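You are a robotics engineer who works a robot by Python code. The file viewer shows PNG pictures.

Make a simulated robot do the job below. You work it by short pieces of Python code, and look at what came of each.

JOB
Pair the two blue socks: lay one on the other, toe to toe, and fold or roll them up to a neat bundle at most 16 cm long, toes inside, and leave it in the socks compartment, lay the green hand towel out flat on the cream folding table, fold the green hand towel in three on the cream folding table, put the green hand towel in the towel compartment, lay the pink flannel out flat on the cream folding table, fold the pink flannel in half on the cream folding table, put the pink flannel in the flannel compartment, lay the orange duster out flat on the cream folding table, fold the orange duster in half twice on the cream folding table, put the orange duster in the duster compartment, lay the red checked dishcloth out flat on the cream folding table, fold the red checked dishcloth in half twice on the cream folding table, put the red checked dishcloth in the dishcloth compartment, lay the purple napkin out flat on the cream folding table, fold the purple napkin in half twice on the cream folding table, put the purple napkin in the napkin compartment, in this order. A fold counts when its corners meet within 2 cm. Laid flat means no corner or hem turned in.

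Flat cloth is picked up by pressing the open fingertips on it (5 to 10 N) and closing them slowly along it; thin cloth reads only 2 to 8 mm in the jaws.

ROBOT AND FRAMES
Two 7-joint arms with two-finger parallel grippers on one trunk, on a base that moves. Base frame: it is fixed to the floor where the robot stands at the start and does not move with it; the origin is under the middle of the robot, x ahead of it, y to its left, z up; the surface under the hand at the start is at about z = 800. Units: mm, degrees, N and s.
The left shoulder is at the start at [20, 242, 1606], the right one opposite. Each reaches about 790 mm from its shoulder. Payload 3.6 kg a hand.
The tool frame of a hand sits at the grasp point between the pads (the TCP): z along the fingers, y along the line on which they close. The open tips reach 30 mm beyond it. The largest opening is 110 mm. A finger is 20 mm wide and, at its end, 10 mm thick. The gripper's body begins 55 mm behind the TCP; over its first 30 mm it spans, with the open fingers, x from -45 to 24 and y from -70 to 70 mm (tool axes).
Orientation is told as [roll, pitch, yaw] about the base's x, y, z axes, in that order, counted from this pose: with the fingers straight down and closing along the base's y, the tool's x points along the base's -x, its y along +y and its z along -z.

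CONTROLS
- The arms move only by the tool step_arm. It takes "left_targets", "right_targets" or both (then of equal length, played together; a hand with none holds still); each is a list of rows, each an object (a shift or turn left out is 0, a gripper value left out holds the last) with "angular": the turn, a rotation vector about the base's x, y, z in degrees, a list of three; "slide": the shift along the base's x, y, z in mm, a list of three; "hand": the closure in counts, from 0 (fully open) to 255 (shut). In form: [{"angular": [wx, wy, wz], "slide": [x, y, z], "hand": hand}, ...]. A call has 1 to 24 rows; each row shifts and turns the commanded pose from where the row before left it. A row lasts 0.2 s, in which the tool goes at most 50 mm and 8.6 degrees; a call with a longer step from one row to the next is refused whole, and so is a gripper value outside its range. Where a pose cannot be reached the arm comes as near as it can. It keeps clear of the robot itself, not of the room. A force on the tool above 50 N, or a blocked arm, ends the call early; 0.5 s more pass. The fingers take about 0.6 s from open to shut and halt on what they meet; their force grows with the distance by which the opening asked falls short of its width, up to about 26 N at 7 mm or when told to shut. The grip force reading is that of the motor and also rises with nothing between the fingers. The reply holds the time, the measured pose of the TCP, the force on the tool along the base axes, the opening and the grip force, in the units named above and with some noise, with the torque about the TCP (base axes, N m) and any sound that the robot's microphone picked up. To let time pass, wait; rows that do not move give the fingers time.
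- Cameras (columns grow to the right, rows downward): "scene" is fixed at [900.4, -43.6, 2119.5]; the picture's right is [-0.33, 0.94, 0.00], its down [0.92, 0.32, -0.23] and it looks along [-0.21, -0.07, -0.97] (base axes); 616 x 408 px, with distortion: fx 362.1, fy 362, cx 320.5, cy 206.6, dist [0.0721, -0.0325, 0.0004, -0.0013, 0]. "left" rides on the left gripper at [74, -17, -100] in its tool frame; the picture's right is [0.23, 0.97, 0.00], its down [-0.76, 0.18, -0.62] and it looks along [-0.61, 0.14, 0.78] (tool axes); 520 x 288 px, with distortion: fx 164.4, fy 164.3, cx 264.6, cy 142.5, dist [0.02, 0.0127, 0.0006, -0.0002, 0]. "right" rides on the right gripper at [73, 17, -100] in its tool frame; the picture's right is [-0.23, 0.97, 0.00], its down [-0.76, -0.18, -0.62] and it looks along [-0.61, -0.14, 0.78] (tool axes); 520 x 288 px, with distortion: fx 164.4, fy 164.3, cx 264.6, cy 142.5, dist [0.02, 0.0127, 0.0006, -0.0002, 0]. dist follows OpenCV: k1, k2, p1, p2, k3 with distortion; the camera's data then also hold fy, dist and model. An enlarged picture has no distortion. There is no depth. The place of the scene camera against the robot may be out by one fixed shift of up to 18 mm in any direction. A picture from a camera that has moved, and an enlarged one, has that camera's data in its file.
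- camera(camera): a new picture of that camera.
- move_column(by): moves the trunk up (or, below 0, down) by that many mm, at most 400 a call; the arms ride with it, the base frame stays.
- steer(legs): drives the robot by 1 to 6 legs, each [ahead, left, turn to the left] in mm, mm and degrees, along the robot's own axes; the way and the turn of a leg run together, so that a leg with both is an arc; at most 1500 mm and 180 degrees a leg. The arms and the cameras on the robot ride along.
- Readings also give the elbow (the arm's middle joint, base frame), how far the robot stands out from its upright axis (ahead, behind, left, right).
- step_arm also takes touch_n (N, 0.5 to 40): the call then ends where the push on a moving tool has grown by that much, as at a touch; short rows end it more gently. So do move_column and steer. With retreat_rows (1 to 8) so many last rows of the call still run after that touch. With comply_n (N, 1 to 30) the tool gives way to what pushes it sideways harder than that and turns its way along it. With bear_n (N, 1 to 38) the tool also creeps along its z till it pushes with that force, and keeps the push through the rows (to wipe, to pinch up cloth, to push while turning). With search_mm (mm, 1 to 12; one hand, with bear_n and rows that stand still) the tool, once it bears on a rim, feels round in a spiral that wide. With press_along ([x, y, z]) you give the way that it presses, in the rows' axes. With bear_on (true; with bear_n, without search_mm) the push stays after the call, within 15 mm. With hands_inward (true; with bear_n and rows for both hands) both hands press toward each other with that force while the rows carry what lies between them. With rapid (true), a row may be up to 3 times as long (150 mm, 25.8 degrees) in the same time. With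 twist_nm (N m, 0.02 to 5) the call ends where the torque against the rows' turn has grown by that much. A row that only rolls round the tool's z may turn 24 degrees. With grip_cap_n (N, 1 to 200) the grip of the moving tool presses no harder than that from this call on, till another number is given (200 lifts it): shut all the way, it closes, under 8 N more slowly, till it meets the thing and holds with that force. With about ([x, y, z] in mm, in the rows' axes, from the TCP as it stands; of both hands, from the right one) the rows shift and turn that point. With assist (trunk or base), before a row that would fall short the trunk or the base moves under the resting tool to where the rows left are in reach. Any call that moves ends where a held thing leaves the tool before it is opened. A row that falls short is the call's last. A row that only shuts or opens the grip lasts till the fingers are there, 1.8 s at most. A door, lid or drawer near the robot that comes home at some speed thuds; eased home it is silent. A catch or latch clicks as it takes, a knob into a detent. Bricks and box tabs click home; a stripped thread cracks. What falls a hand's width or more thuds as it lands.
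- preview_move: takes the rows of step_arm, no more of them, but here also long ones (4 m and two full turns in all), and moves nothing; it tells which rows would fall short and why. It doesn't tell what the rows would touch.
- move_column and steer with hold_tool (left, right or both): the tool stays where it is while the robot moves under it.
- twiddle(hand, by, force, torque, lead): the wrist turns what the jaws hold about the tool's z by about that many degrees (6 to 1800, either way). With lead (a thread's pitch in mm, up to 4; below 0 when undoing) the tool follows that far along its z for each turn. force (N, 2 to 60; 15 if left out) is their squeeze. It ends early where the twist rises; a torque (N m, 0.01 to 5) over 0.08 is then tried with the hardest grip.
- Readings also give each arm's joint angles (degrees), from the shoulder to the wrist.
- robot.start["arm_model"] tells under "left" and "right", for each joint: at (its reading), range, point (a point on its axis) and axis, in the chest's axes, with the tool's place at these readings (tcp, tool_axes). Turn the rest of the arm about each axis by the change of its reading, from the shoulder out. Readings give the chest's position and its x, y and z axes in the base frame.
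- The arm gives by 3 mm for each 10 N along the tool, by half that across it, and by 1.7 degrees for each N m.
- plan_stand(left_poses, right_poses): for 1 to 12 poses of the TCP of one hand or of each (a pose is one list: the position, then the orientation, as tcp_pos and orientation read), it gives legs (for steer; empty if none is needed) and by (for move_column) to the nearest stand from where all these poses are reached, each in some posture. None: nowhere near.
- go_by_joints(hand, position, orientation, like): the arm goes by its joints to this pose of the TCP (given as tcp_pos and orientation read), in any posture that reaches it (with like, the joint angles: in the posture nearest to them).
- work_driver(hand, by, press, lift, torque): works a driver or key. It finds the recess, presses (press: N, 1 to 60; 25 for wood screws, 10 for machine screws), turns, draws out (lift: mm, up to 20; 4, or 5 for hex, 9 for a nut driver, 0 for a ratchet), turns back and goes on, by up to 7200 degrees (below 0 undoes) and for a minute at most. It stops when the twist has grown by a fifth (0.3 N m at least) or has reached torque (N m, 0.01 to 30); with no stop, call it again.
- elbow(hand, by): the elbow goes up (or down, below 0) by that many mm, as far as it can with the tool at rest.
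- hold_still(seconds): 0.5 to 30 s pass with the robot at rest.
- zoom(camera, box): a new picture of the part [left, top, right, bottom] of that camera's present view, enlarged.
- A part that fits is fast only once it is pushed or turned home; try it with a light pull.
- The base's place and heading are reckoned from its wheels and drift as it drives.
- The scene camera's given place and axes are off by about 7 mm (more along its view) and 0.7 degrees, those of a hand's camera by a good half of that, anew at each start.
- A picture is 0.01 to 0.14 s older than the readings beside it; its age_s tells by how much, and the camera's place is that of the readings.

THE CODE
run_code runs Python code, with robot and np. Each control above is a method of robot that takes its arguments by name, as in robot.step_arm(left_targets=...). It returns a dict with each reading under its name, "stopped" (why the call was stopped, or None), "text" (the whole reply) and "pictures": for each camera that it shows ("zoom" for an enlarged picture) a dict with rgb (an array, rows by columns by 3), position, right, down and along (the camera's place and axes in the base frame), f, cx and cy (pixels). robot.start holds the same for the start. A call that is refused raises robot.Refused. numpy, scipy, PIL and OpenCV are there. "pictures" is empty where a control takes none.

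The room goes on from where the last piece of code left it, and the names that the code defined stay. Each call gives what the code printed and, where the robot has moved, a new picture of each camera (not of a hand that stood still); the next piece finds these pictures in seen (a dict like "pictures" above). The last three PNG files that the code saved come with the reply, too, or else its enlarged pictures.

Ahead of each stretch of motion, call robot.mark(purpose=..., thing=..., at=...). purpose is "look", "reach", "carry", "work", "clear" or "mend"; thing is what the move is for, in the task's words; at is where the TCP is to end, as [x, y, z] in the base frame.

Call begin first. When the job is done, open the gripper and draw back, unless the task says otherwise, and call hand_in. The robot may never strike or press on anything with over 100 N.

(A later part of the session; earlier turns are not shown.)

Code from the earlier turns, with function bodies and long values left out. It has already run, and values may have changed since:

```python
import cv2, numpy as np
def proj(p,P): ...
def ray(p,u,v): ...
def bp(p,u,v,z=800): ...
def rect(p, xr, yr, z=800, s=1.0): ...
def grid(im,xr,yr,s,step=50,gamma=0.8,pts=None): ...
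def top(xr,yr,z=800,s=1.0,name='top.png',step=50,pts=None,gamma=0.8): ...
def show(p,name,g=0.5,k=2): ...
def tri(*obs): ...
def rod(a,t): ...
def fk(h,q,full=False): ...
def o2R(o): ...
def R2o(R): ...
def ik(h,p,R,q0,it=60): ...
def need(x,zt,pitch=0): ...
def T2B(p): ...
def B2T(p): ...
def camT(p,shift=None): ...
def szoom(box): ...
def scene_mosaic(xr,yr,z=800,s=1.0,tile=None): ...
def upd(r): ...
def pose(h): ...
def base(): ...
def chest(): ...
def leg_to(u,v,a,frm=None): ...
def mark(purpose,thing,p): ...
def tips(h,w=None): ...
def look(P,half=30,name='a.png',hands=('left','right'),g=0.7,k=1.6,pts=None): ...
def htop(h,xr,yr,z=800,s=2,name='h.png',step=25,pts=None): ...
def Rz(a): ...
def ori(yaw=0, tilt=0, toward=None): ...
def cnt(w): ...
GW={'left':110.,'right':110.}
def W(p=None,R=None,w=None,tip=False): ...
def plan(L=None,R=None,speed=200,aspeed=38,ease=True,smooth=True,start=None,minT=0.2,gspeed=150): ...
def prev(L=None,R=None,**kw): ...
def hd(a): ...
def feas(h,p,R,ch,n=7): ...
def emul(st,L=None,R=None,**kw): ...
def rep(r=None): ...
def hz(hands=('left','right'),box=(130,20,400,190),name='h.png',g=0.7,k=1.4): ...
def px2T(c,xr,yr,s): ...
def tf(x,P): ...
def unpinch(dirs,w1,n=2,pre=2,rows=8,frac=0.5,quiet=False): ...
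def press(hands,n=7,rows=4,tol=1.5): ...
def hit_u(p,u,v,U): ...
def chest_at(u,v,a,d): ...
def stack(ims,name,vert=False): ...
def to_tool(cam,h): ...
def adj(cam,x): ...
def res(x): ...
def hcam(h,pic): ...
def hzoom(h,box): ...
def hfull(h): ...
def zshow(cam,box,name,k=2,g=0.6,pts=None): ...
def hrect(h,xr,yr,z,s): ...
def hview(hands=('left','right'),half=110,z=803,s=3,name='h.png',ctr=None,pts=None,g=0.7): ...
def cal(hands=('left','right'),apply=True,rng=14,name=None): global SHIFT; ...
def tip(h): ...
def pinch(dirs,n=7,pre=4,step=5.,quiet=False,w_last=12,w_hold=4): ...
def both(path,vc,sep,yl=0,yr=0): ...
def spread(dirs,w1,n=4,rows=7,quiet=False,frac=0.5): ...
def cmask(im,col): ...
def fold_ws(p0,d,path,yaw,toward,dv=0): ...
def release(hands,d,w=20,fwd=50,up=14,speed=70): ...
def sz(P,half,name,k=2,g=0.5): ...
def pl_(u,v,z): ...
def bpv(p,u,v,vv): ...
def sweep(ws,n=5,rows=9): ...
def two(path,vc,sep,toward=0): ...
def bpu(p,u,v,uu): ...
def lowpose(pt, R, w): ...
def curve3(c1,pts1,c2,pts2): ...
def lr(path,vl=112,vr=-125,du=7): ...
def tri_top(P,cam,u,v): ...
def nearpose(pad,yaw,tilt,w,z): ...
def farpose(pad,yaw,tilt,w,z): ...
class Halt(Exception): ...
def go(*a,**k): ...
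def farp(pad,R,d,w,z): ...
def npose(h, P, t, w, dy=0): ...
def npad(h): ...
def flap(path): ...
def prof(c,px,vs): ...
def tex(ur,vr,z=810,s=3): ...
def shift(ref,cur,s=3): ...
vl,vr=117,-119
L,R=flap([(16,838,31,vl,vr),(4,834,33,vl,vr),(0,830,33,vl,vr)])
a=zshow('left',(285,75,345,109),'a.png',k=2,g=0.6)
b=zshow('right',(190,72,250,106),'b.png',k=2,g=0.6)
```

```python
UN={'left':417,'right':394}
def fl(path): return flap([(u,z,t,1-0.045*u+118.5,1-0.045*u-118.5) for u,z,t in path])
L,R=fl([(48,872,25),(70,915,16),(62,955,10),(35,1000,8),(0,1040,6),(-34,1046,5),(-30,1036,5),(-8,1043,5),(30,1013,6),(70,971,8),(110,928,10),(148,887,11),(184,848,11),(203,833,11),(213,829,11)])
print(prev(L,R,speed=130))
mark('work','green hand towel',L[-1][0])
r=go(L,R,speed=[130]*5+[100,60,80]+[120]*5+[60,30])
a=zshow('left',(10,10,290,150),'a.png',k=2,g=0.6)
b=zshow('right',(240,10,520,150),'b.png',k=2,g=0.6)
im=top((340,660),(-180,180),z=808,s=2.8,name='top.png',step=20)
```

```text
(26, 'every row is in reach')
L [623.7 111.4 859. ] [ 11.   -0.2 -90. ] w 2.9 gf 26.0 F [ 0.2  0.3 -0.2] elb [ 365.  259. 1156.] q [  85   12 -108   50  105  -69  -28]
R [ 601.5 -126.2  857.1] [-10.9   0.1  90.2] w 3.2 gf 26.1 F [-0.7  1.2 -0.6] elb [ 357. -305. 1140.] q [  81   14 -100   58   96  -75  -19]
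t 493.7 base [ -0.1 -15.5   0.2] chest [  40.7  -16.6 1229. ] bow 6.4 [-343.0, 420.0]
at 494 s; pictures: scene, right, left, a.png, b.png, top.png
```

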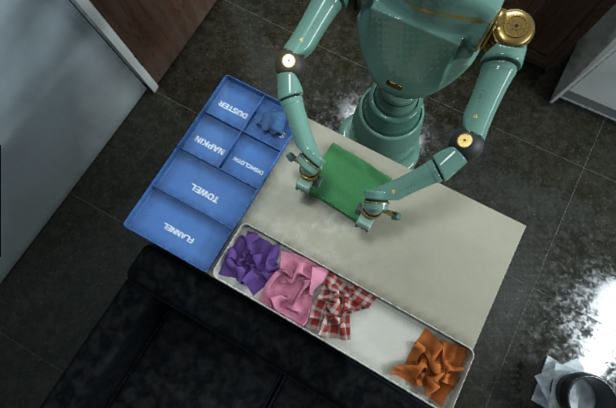

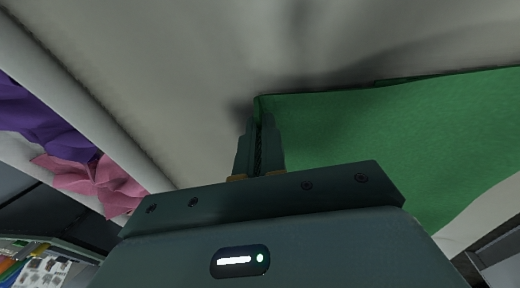

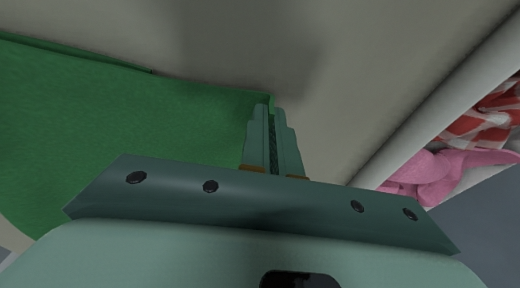

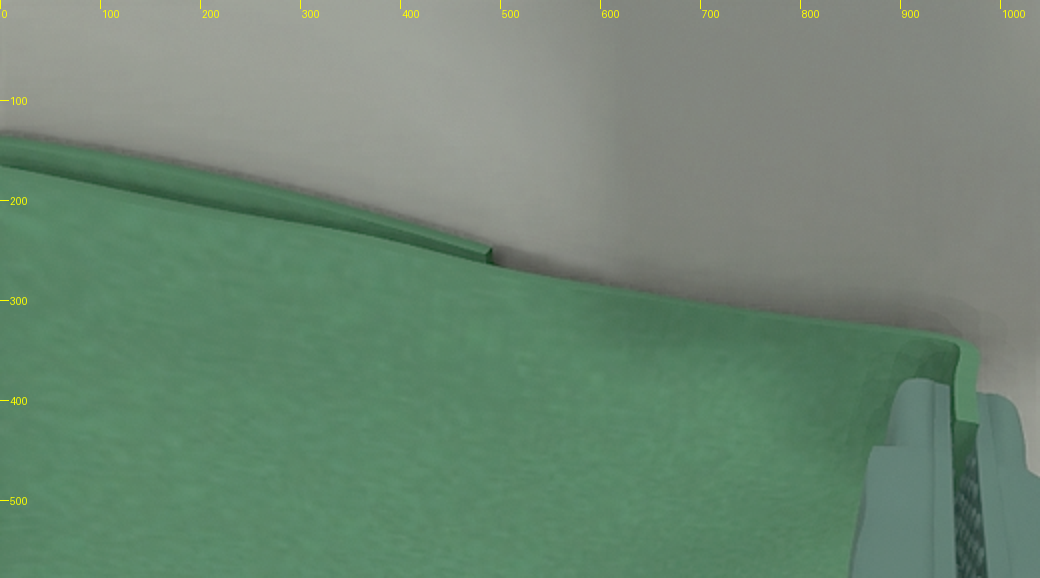

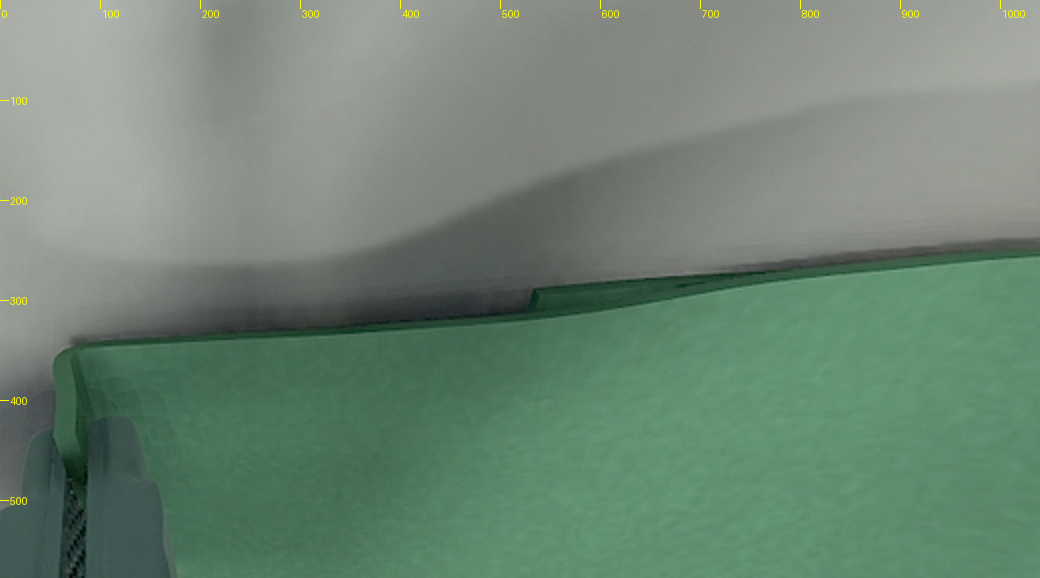

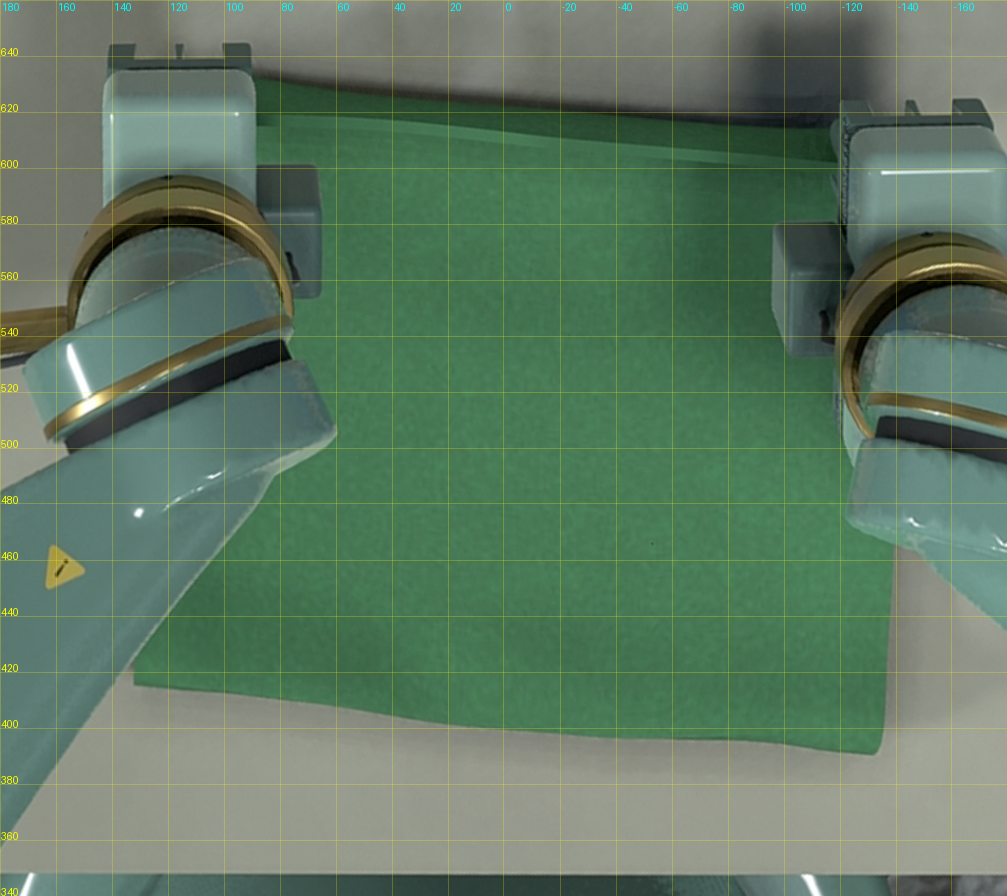

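```python
print('B L',bp(a,492,247,804.5),'B R',bp(b,534,289,804.5),tip('left'),tip('right'))
z=sz([420,132,808],9,'a.png',k=1.4,g=0.6)
z=sz([398,-133,808],9,'b.png',k=1.4,g=0.6)
```

```text
B L [538.3 127.6 804.5] B R [ 515.4 -146.   804.5] [629.5 111.2 829.6] [ 607.2 -126.2  827.6]
at 494 s; pictures: a.png, b.png
```

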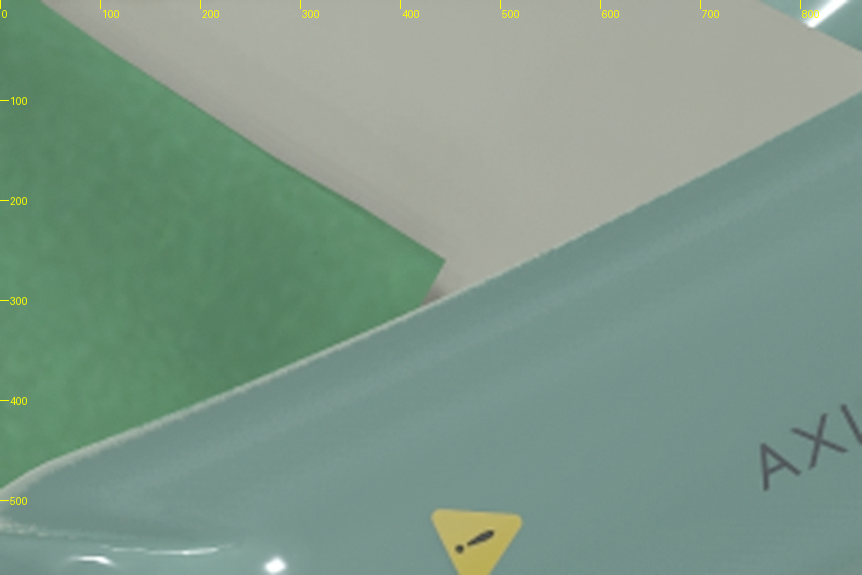

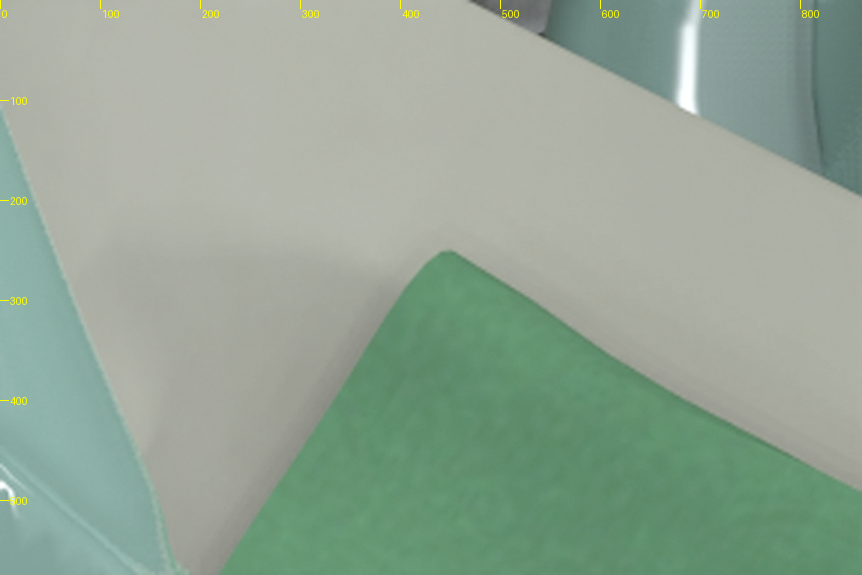

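```python
UN={'left':528,'right':504}
L,R=flap([(75,856,11,111,-125),(45,886,11,112,-124),(20,903,12,113,-123),(-8,891,16,114,-122),(-35,864,22,115,-121),(-56,842,27,116,-120),(-72,838,31,117,-119),(-83,834,33,117.5,-118.5),(-87,830,33,117.5,-118.5)])
mark('work','green hand towel',L[-1][0])
r=go(L,R,speed=[90,90,90,90,90,70,50,35,25])
a=zshow('left',(170,50,410,185),'a.png',k=2,g=0.6)
b=zshow('right',(110,50,350,185),'b.png',k=2,g=0.6)
im=top((360,590),(-180,180),z=808,s=3.2,name='top.png',step=20)
```

```text
L [424.  117.8 855. ] [ 33.2   0.2 -89.9] w 2.9 gf 26.0 F [-0.3  0.2 -0.4] elb [ 333.  365. 1159.] q [  86   31 -123  120   50  -85   47]
R [ 401.3 -119.3  855.2] [-33.2  -0.2  90. ] w 3.2 gf 26.0 F [-0.3 -0.9 -0.4] elb [ 332. -383. 1127.] q [  78   28 -117  121   53  -96   50]
t 498.0 base [ -0.1 -15.5   0.2] chest [  40.6  -16.7 1229.4] bow 6.4 [-343.0, 420.0]
at 498 s; pictures: scene, right, left, a.png, b.png, top.png
```

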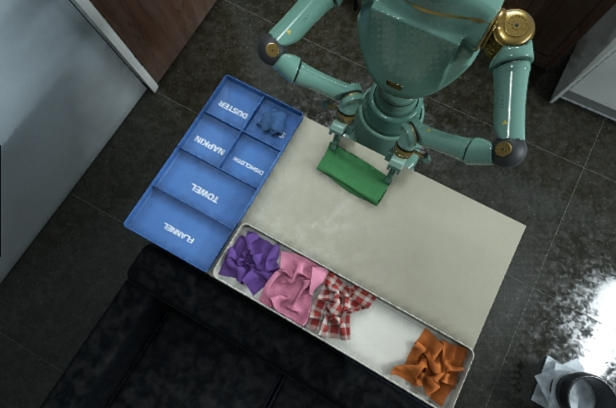

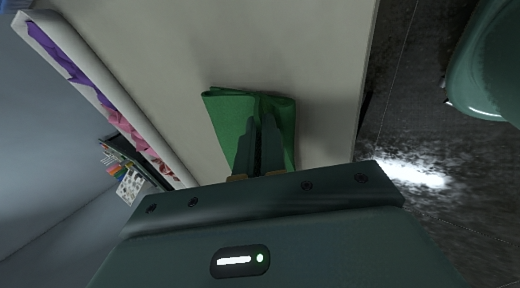

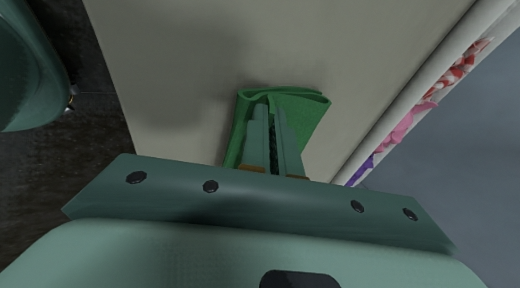

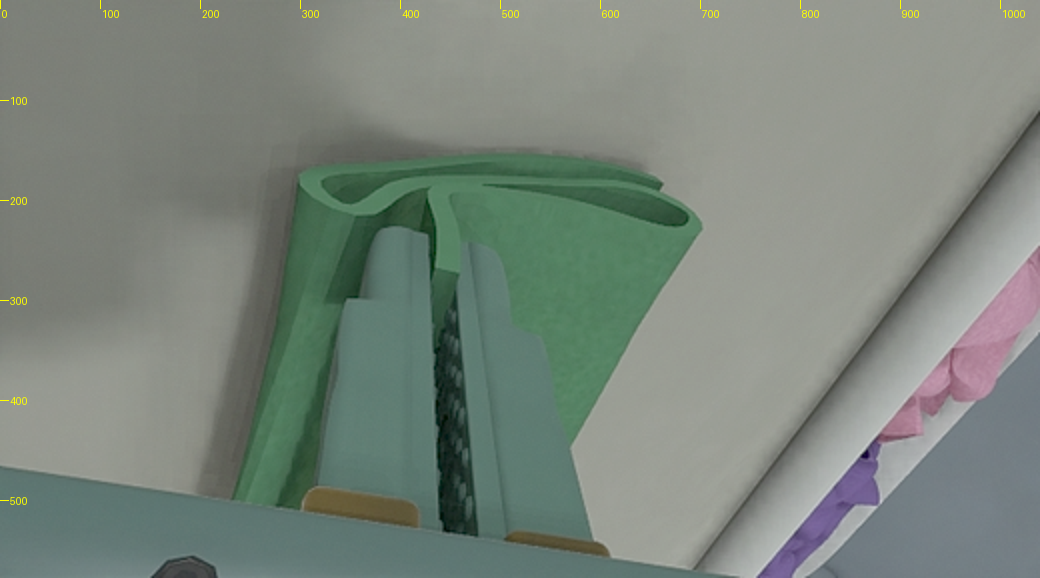

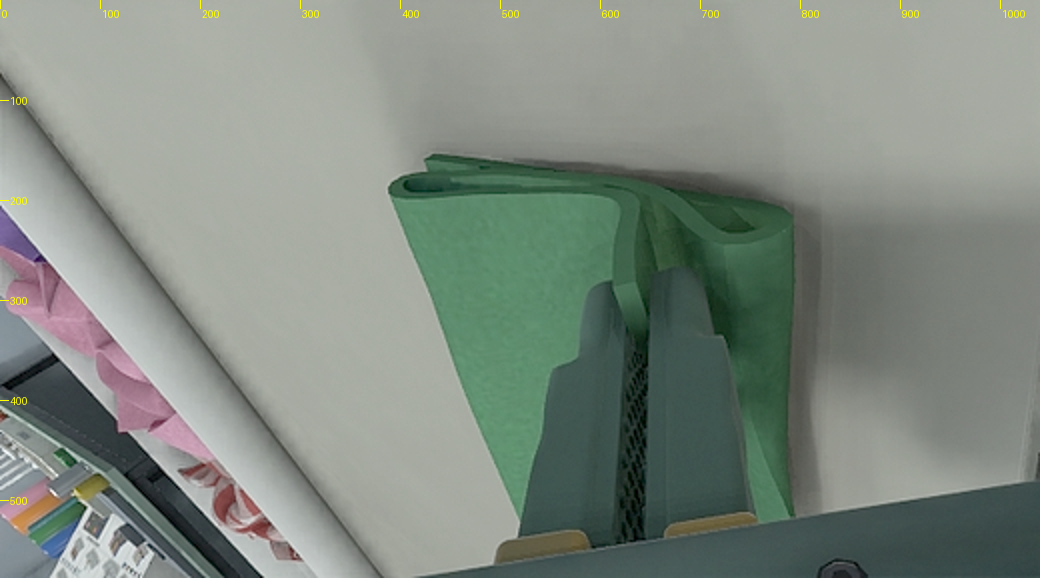

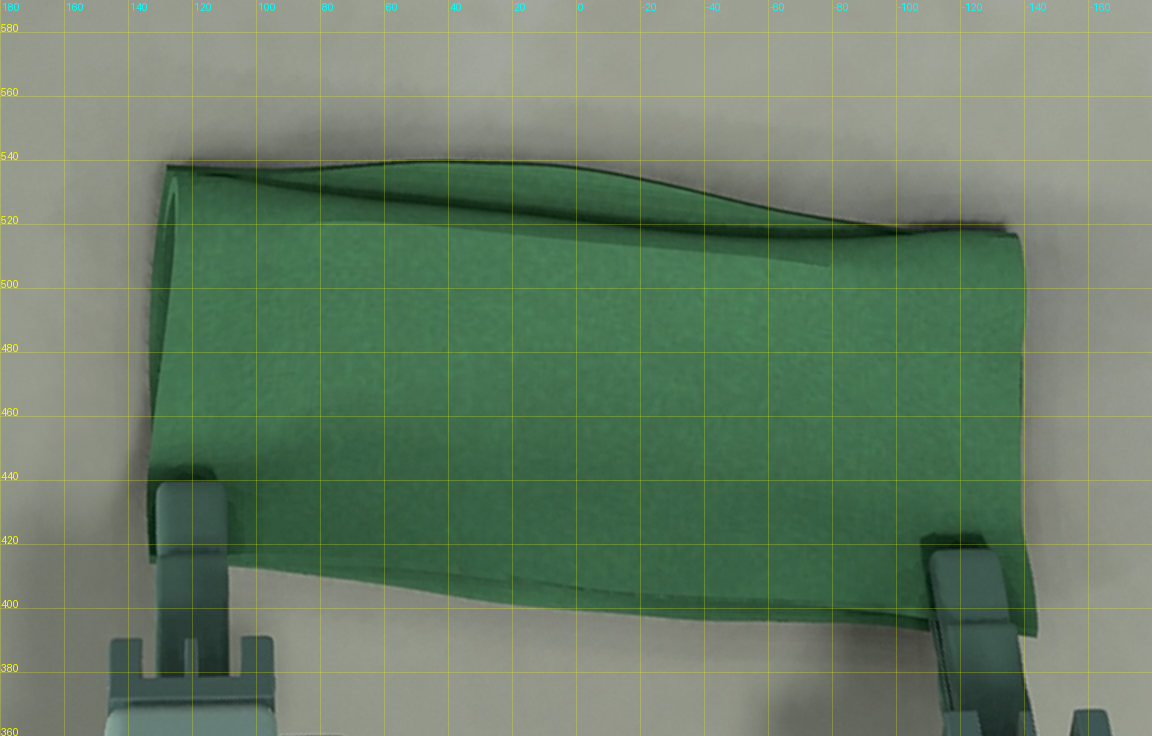

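```python
pl,Rl=pose('left');pr,Rr=pose('right')
mark('clear','green hand towel',pl+[-25,0,50])
R1=ori(-90,15,0);R2=ori(90,15,0)
r=go([W(pl+[1,0,3],Rl,12),W(pl+[-8,0,9],Rl,18),W(pl+[-22,0,18],Rl,22),W(pl+[-22,0,55],R1,50)],[W(pr+[1,0,3],Rr,12),W(pr+[-8,0,9],Rr,18),W(pr+[-22,0,18],Rr,22),W(pr+[-22,0,55],R2,50)],speed=[30,35,50,110],gspeed=50)
a=zshow('left',(170,30,410,165),'a.png',k=2,g=0.6)
b=zshow('right',(110,30,350,165),'b.png',k=2,g=0.6)
im=top((360,590),(-180,180),z=808,s=3.2,name='top.png',step=20)
```

```text
L [400.7 117.1 911.2] [ 15.3  -0.2 -89.9] w 50.0 gf 0.1 F [-0.3  0.4  0.2] elb [ 332.  376. 1219.] q [  98   34 -120  123   80  -79   31]
R [ 379.3 -121.4  908.3] [-15.2   0.1  90.1] w 50.3 gf 0.1 F [ 0.  -1.4 -0.4] elb [ 339. -397. 1177.] q [  88   31 -109  125   82  -93   38]
t 500.3 base [ -0.1 -15.5   0.2] chest [  40.5  -16.6 1229. ] bow 6.4 [-343.0, 420.0]
at 500 s; pictures: scene, right, left, a.png, b.png, top.png
```

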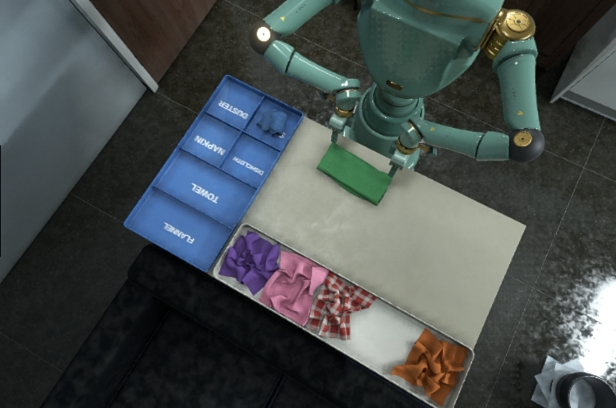

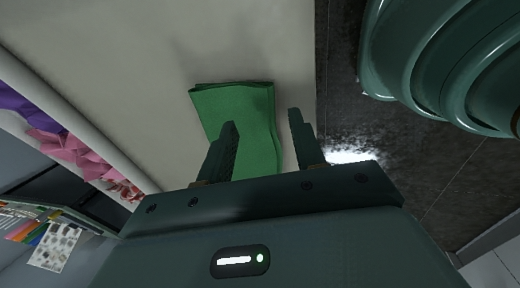

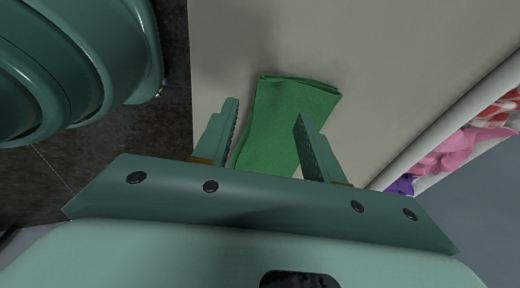

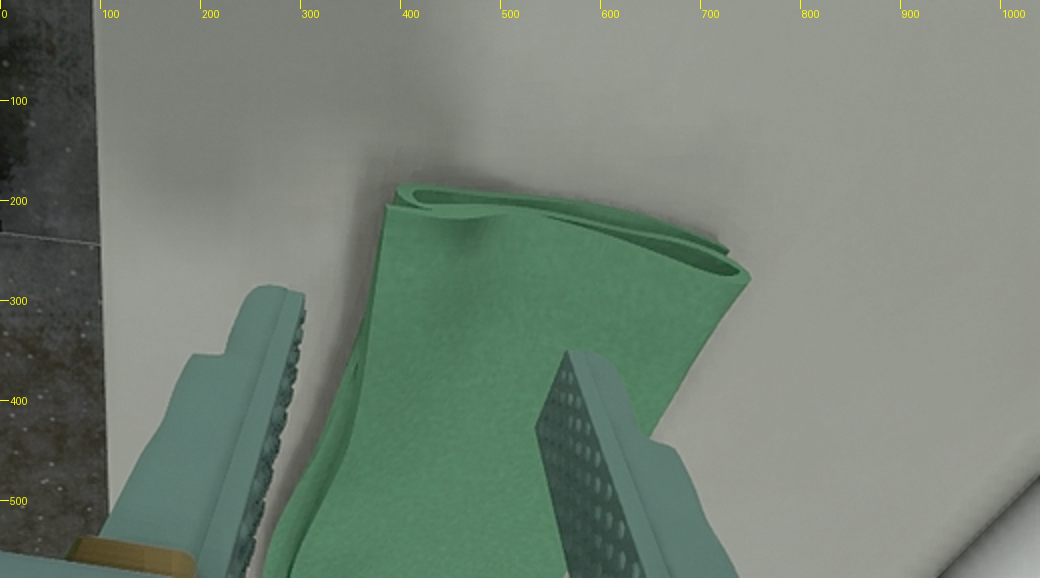

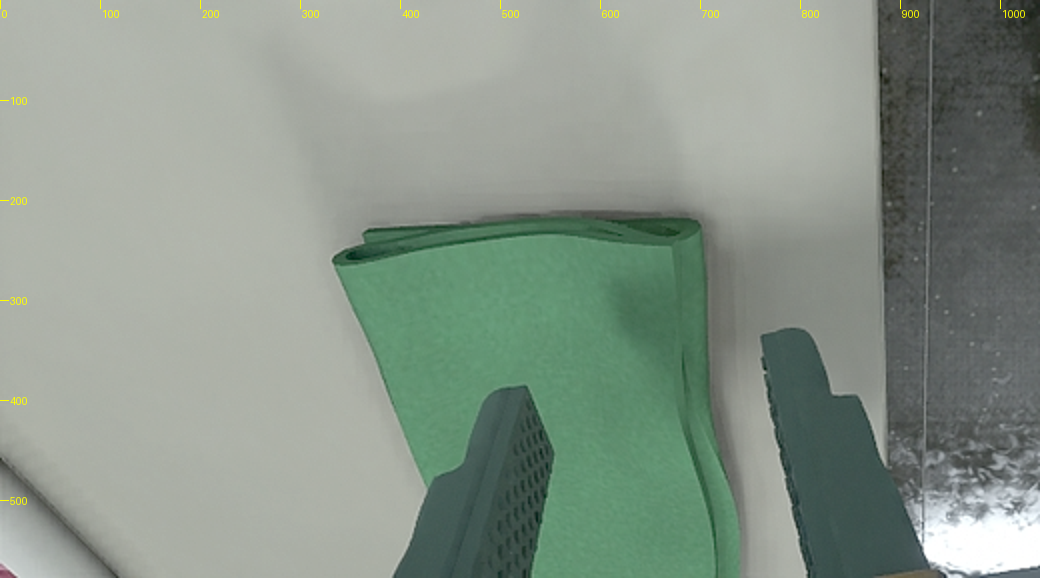

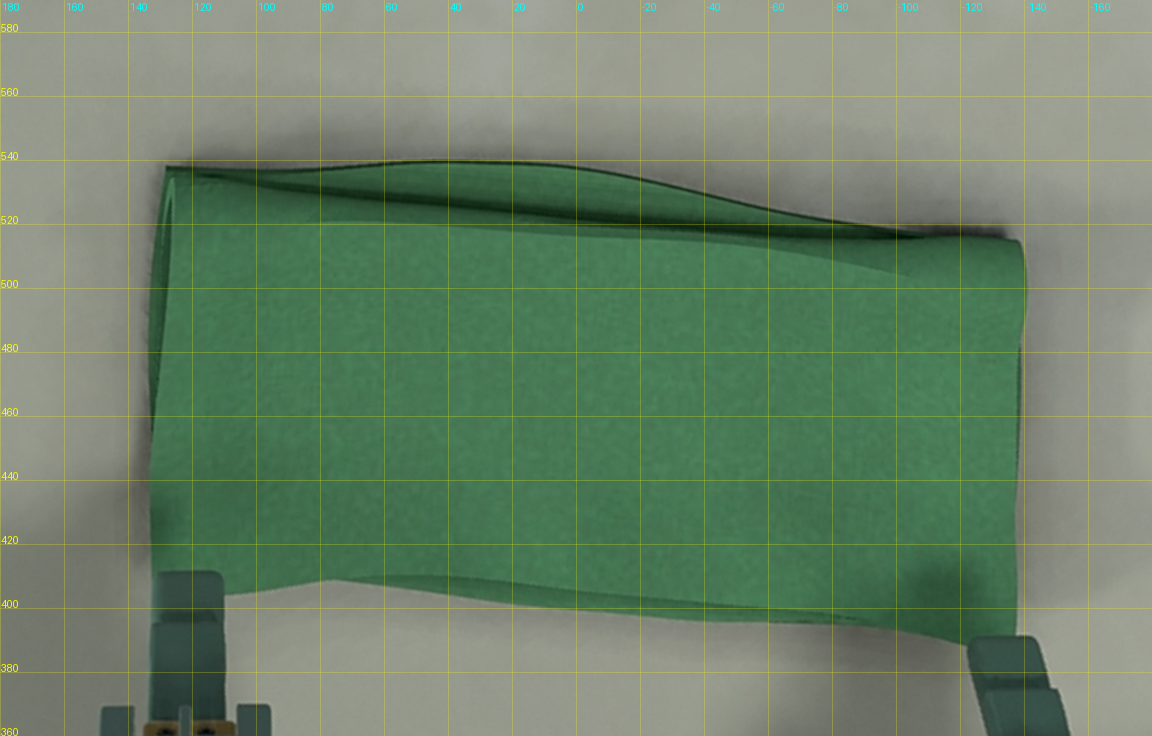

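```python
for z in(822,826):print(z,'A L',bp(a,386,206,z),'A R',bp(b,673,246,z))
print('crease L',bp(a,397,190,811),'R',bp(b,700,225,811))
print('B L',bp(a,729,251,803),'nose',bp(a,751,278,819),'B R',bp(b,364,235,803),'nose',bp(b,332,260,815))
im=top((320,1080),(-680,-240),z=805,s=1.3,name='top.png',step=50)
```

```text
822 A L [413.6 131.4 822. ] A R [ 396.3 -131.2  822. ]
826 A L [412.3 132.7 826. ] A R [ 395.  -132.8  826. ]
crease L [419.1 132.3 811. ] R [ 391.1 -132.   811. ]
B L [541.2 126.4 803. ] nose [540.  124.1 819. ] B R [ 508.6 -141.1  803. ] nose [ 515.1 -138.4  815. ]
at 500 s; pictures: top.png
```

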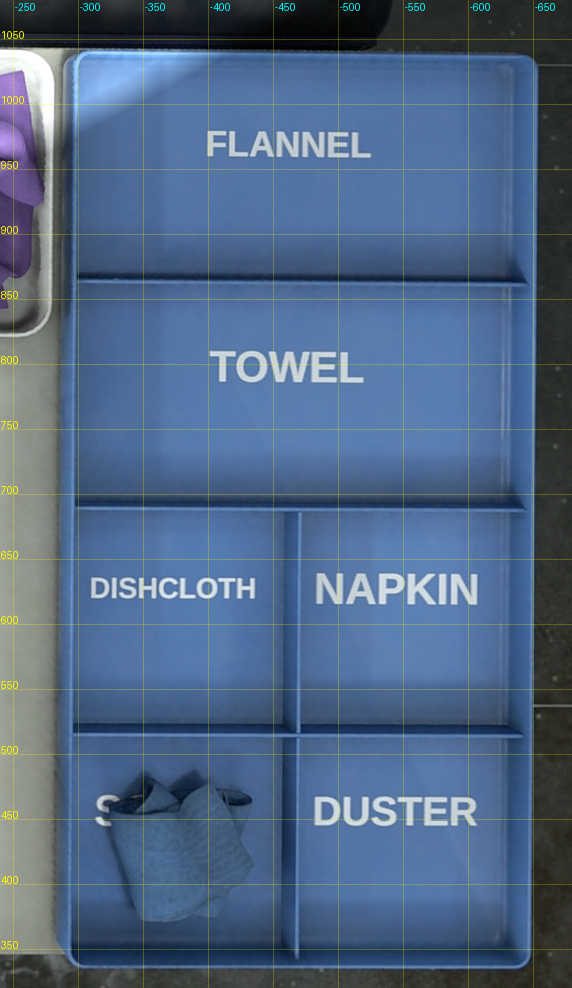

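```python
for st in[(100,-460,0,566),(100,-460,0,600),(100,-460,0,640),(105,-460,0,520)]:
    ch=chest_at(*st)
    out=[]
    for z in(810,900):
        L,R=two([(775,z,0)],-462,234)
        out.append((feas('left',L[0][0],L[0][1],ch,4),feas('right',R[0][0],R[0][1],ch,4)))
    print(st,ch[0].round(),out)
print(robot.plan_stand(left_poses=[list(map(float,np.r_[T2B([775,-345,840]),0,0,-99]))],right_poses=[list(map(float,np.r_[T2B([775,-579,840]),0,0,81]))])['text'])
im=top((-200,1300),(-1500,-300),z=0,s=0.6,name='top.png',step=100,gamma=0.5)
```

```text
(100, -460, 0, 566) [ 210. -460. 1040.] [((28, [92, 8, -53, 54, 106, -136, -3], [533.0, -200.0, 964.0]), (18, [87, 4, -39, 55, 100, -146, -1], [528.0, -704.0, 944.0])), ((16, [103, 7, -54, 51, 122, -148, 7], [541.0, -205.0, 1022.0]), (2, [98, 4, -42, 51, 121, -162, 15], [540.0, -703.0, 1004.0]))]
(100, -460, 0, 600) [ 227. -460. 1006.] [((20, [97, 11, -54, 62, 117, -144, 8], [552.0, -184.0, 941.0]), (7, [93, 8, -44, 62, 117, -157, 15], [549.0, -723.0, 921.0])), ((9, [109, 10, -57, 56, 135, -155, 17], [558.0, -191.0, 1006.0]), (2, [107, 9, -53, 56, 137, -162, 23], [558.0, -727.0, 998.0]))]
(100, -460, 0, 640) [ 252. -460.  966.] [((12, [106, 14, -57, 70, 132, -152, 21], [576.0, -164.0, 922.0]), (2, [103, 13, -52, 70, 136, -162, 29], [576.0, -750.0, 908.0])), ((5, [120, 13, -63, 62, 149, -159, 27], [578.0, -173.0, 995.0]), (2, [119, 13, -61, 62, 151, -162, 30], [578.0, -748.0, 992.0]))]
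(105, -460, 0, 520) [ 197. -460. 1086.] [((28, [87, 5, -54, 46, 96, -124, -15], [518.0, -214.0, 999.0]), (25, [82, 2, -40, 47, 86, -131, -15], [513.0, -693.0, 981.0])), ((26, [95, 5, -52, 46, 109, -138, -4], [527.0, -215.0, 1046.0]), (15, [91, 1, -38, 47, 102, -149, -1], [525.0, -691.0, 1027.0]))]
legs: [[600.0, -750.0, 0.0], [0.0, 0.0, 15.0]]
by: 0.0
at 500 s; pictures: scene, top.png
```

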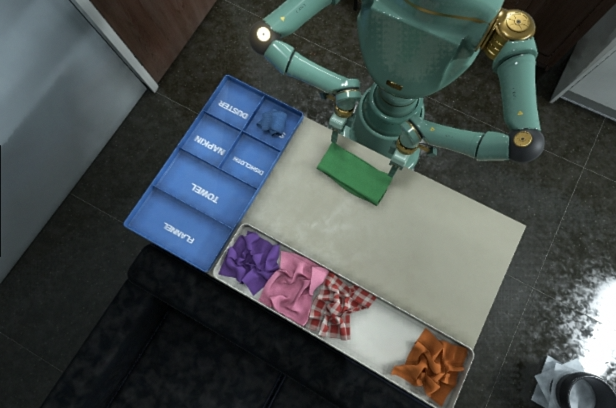

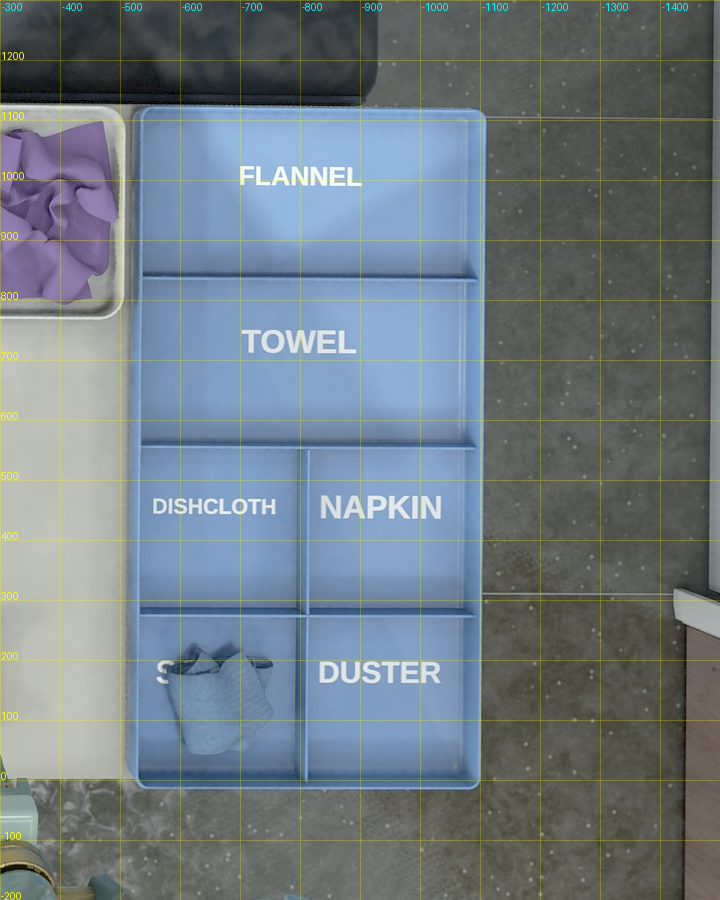

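```python
def pinch(dirs,n=7,pre=4,step=5.,quiet=False,w_last=12,w_hold=4,**kw):
    a={};rows=max(int(np.ceil((GW[h]-w_last)/step)) for h in dirs)
    for h,d in dirs.items():
        w0=GW[h];d=np.zeros(3) if d is None else np.asarray(d,float);rr=[{'slide':[0,0,0]} for i in range(pre)];wp=w0
        for i in range(rows):
            w=w0+(w_last-w0)*(i+1)/rows
            rr.append({'hand':cnt(w),'slide':[float(x) for x in T2B(d*(wp-w)/2)]});wp=w
        rr.append({'hand':255,'slide':[float(x) for x in T2B(d*(wp-w_hold)/2)]})
        a[h+'_targets']=rr+[{'hand':255,'slide':[0,0,0]}];GW[h]=0
    r=upd(robot.step_arm(**a,bear_n=n,**kw))
    if not quiet or r['stopped']: rep(r)
    return r
RL=ori(-95.5,0);RR=ori(84.5,0)
L=[W([468,114.5,850],RL,58,tip=True),W([477.5,114,817],RL,58,tip=True)]
R=[W([445,-121,850],RR,58,tip=True),W([454,-121.5,817],RR,58,tip=True)]
mark('reach','green hand towel',L[-1][0])
r=go(L,R,speed=[120,60])
a=zshow('left',(150,40,400,180),'a.png',k=2,g=0.6)
b=zshow('right',(120,40,370,180),'b.png',k=2,g=0.6)
```

```text
L [478.6 114.6 847.2] [ -0.3   0.1 -95.5] w 58.0 gf 0.1 F [-0.1  0.4  1.2] elb [ 349.  332. 1178.] q [  89   25 -115   88  104  -73   -9]
R [ 453.2 -118.5  848.5] [ 0.2  0.2 84.4] w 58.0 gf 0.1 F [-0.8  0.7  0.5] elb [ 342. -364. 1142.] q [  81   25 -104   92   99  -84   12]
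t 502.1 base [ -0.1 -15.5   0.2] chest [  40.5  -16.7 1229. ] bow 6.4 [-343.0, 420.0]
at 502 s; pictures: scene, right, left, a.png, b.png
```

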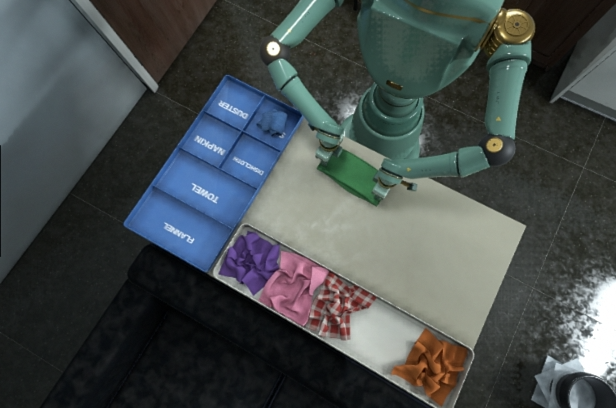

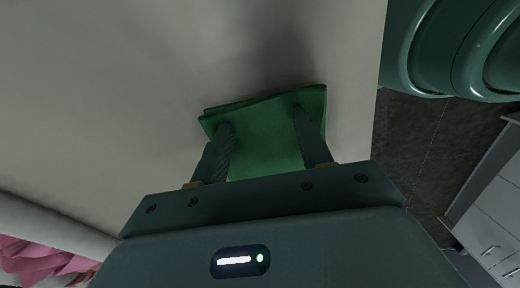

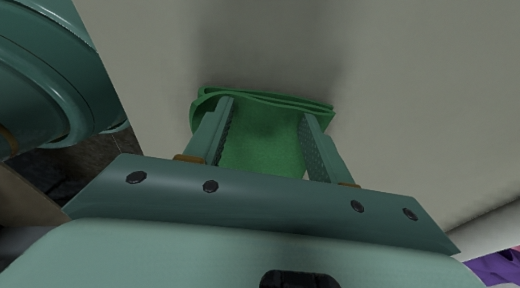

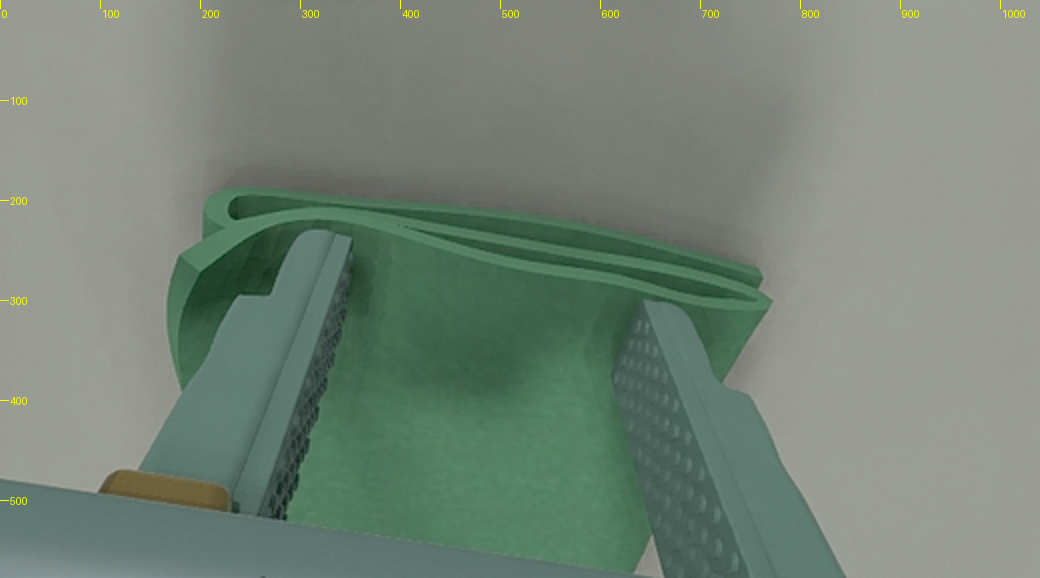

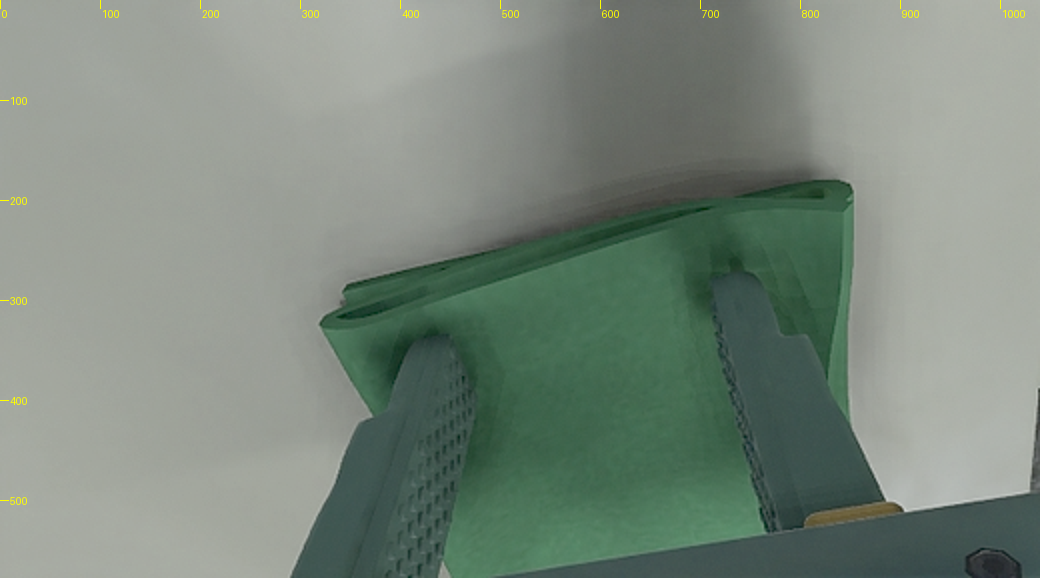

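```python
mark('reach','green hand towel',pose('left')[0]+[0,0,-8])
r=pinch({'left':None,'right':None},n=7.5,pre=5,step=4.,w_last=14,grip_cap_n=12)
a=zshow('left',(150,40,400,180),'a.png',k=2,g=0.6)
b=zshow('right',(120,40,370,180),'b.png',k=2,g=0.6)
im=top((360,590),(-180,180),z=808,s=3.2,name='top.png',step=20)
```

```text
L [478.1 113.2 841.7] [ -0.1   0.  -95.3] w 9.5 gf 12.1 F [-0.1 -3.   8.8] elb [ 348.  333. 1172.] q [  88   25 -115   87  103  -73  -10]
R [ 453.2 -117.8  842.4] [ 0.2  0.  84.8] w 16.9 gf 10.5 F [1.3 2.6 8.2] elb [ 341. -363. 1140.] q [  80   24 -104   91   98  -83   11]
t 509.2 base [ -0.1 -15.5   0.2] chest [  39.9  -17.9 1229.8] bow 6.4 [-343.0, 420.0]
at 509 s; pictures: scene, right, left, a.png, b.png, top.png
```

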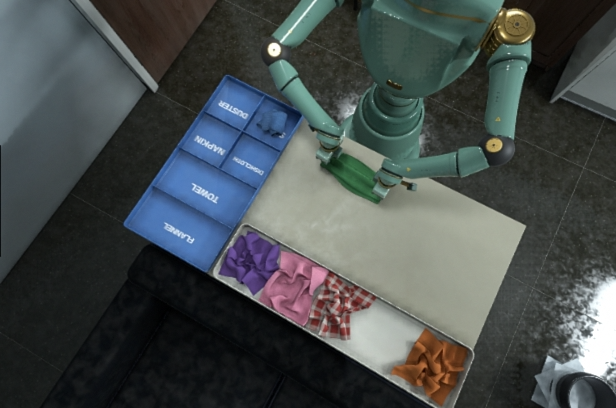

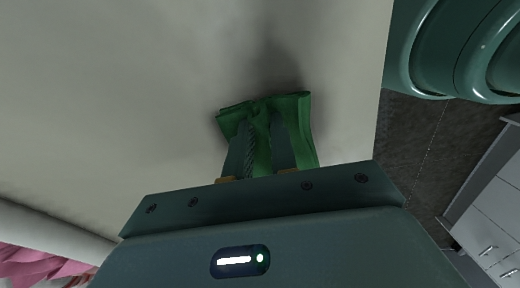

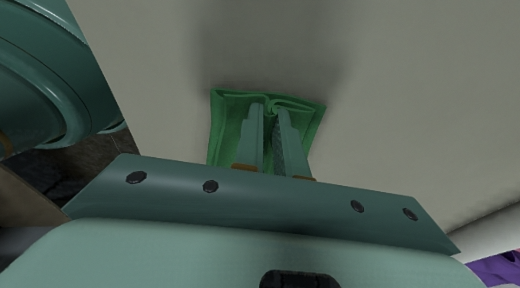

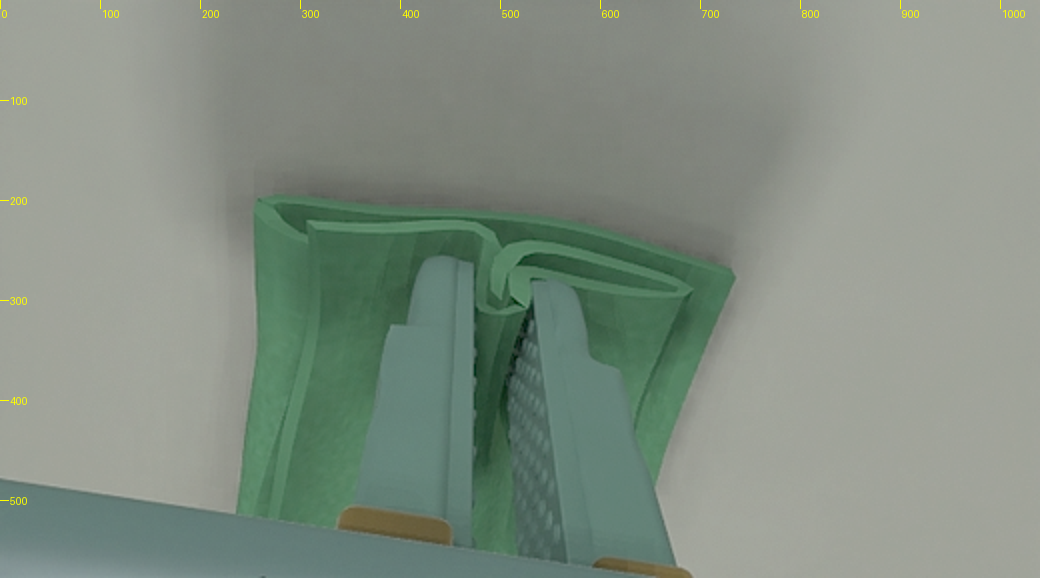

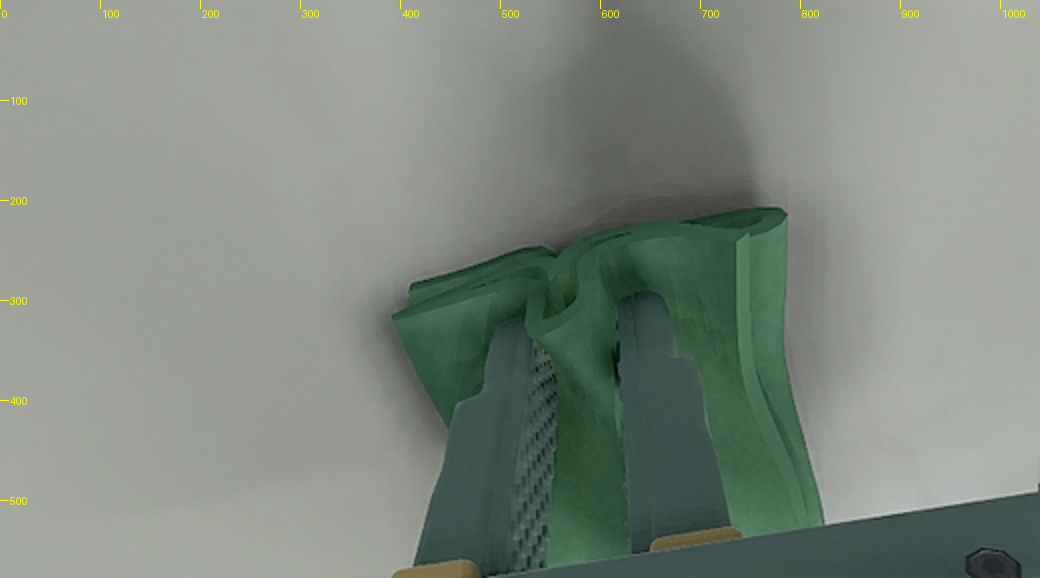

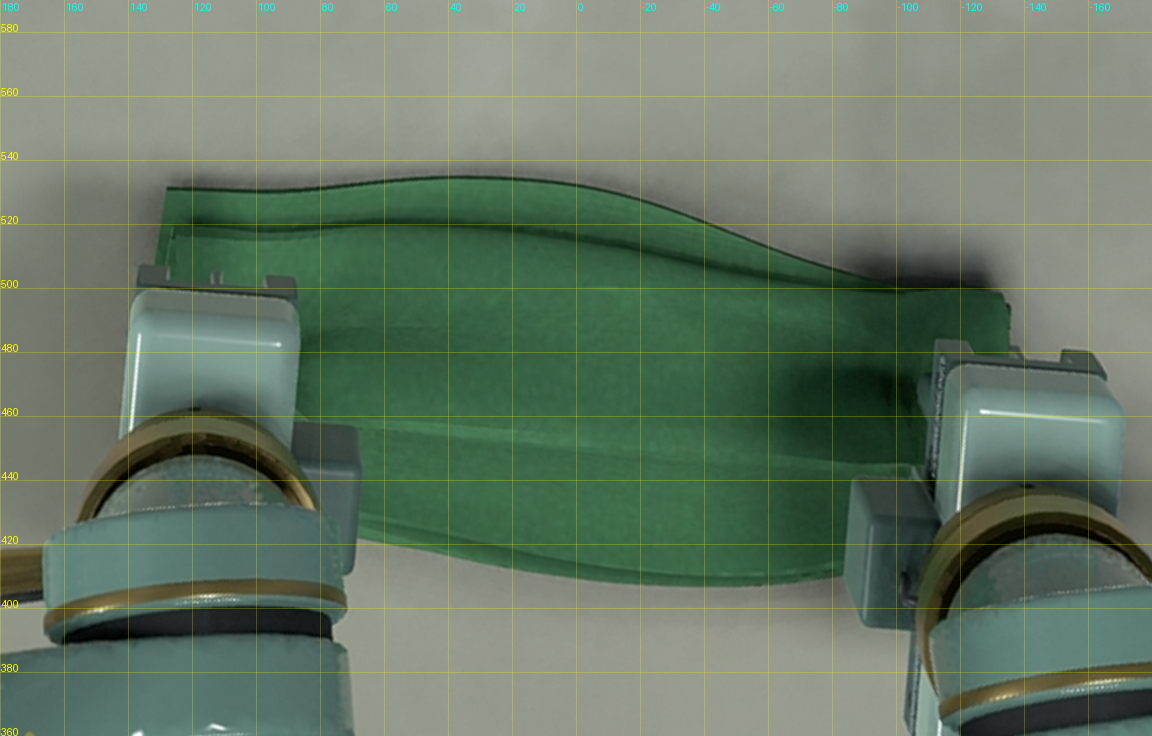

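```python
mark('mend','green hand towel',pose('left')[0])
r=spread({'left':[0,0,0]},60,n=6,rows=9)
a=zshow('left',(150,40,400,180),'a.png',k=2,g=0.6)
```

```text
L [478.6 114.6 841.2] [ -0.2   0.  -95.2] w 58.8 gf 0.1 F [-0.1 -1.   5.9] elb [ 348.  332. 1172.] q [  88   25 -114   87  103  -73  -10]
R [ 453.2 -117.7  842.4] [ 0.2  0.  84.8] w 16.9 gf 10.4 F [1.2 0.4 7.7] elb [ 341. -363. 1140.] q [  80   24 -104   91   98  -83   11]
t 511.3 base [ -0.1 -15.5   0.3] chest [  39.8  -17.5 1229.8] bow 6.4 [-343.0, 420.0]
at 511 s; pictures: scene, left, a.png
```

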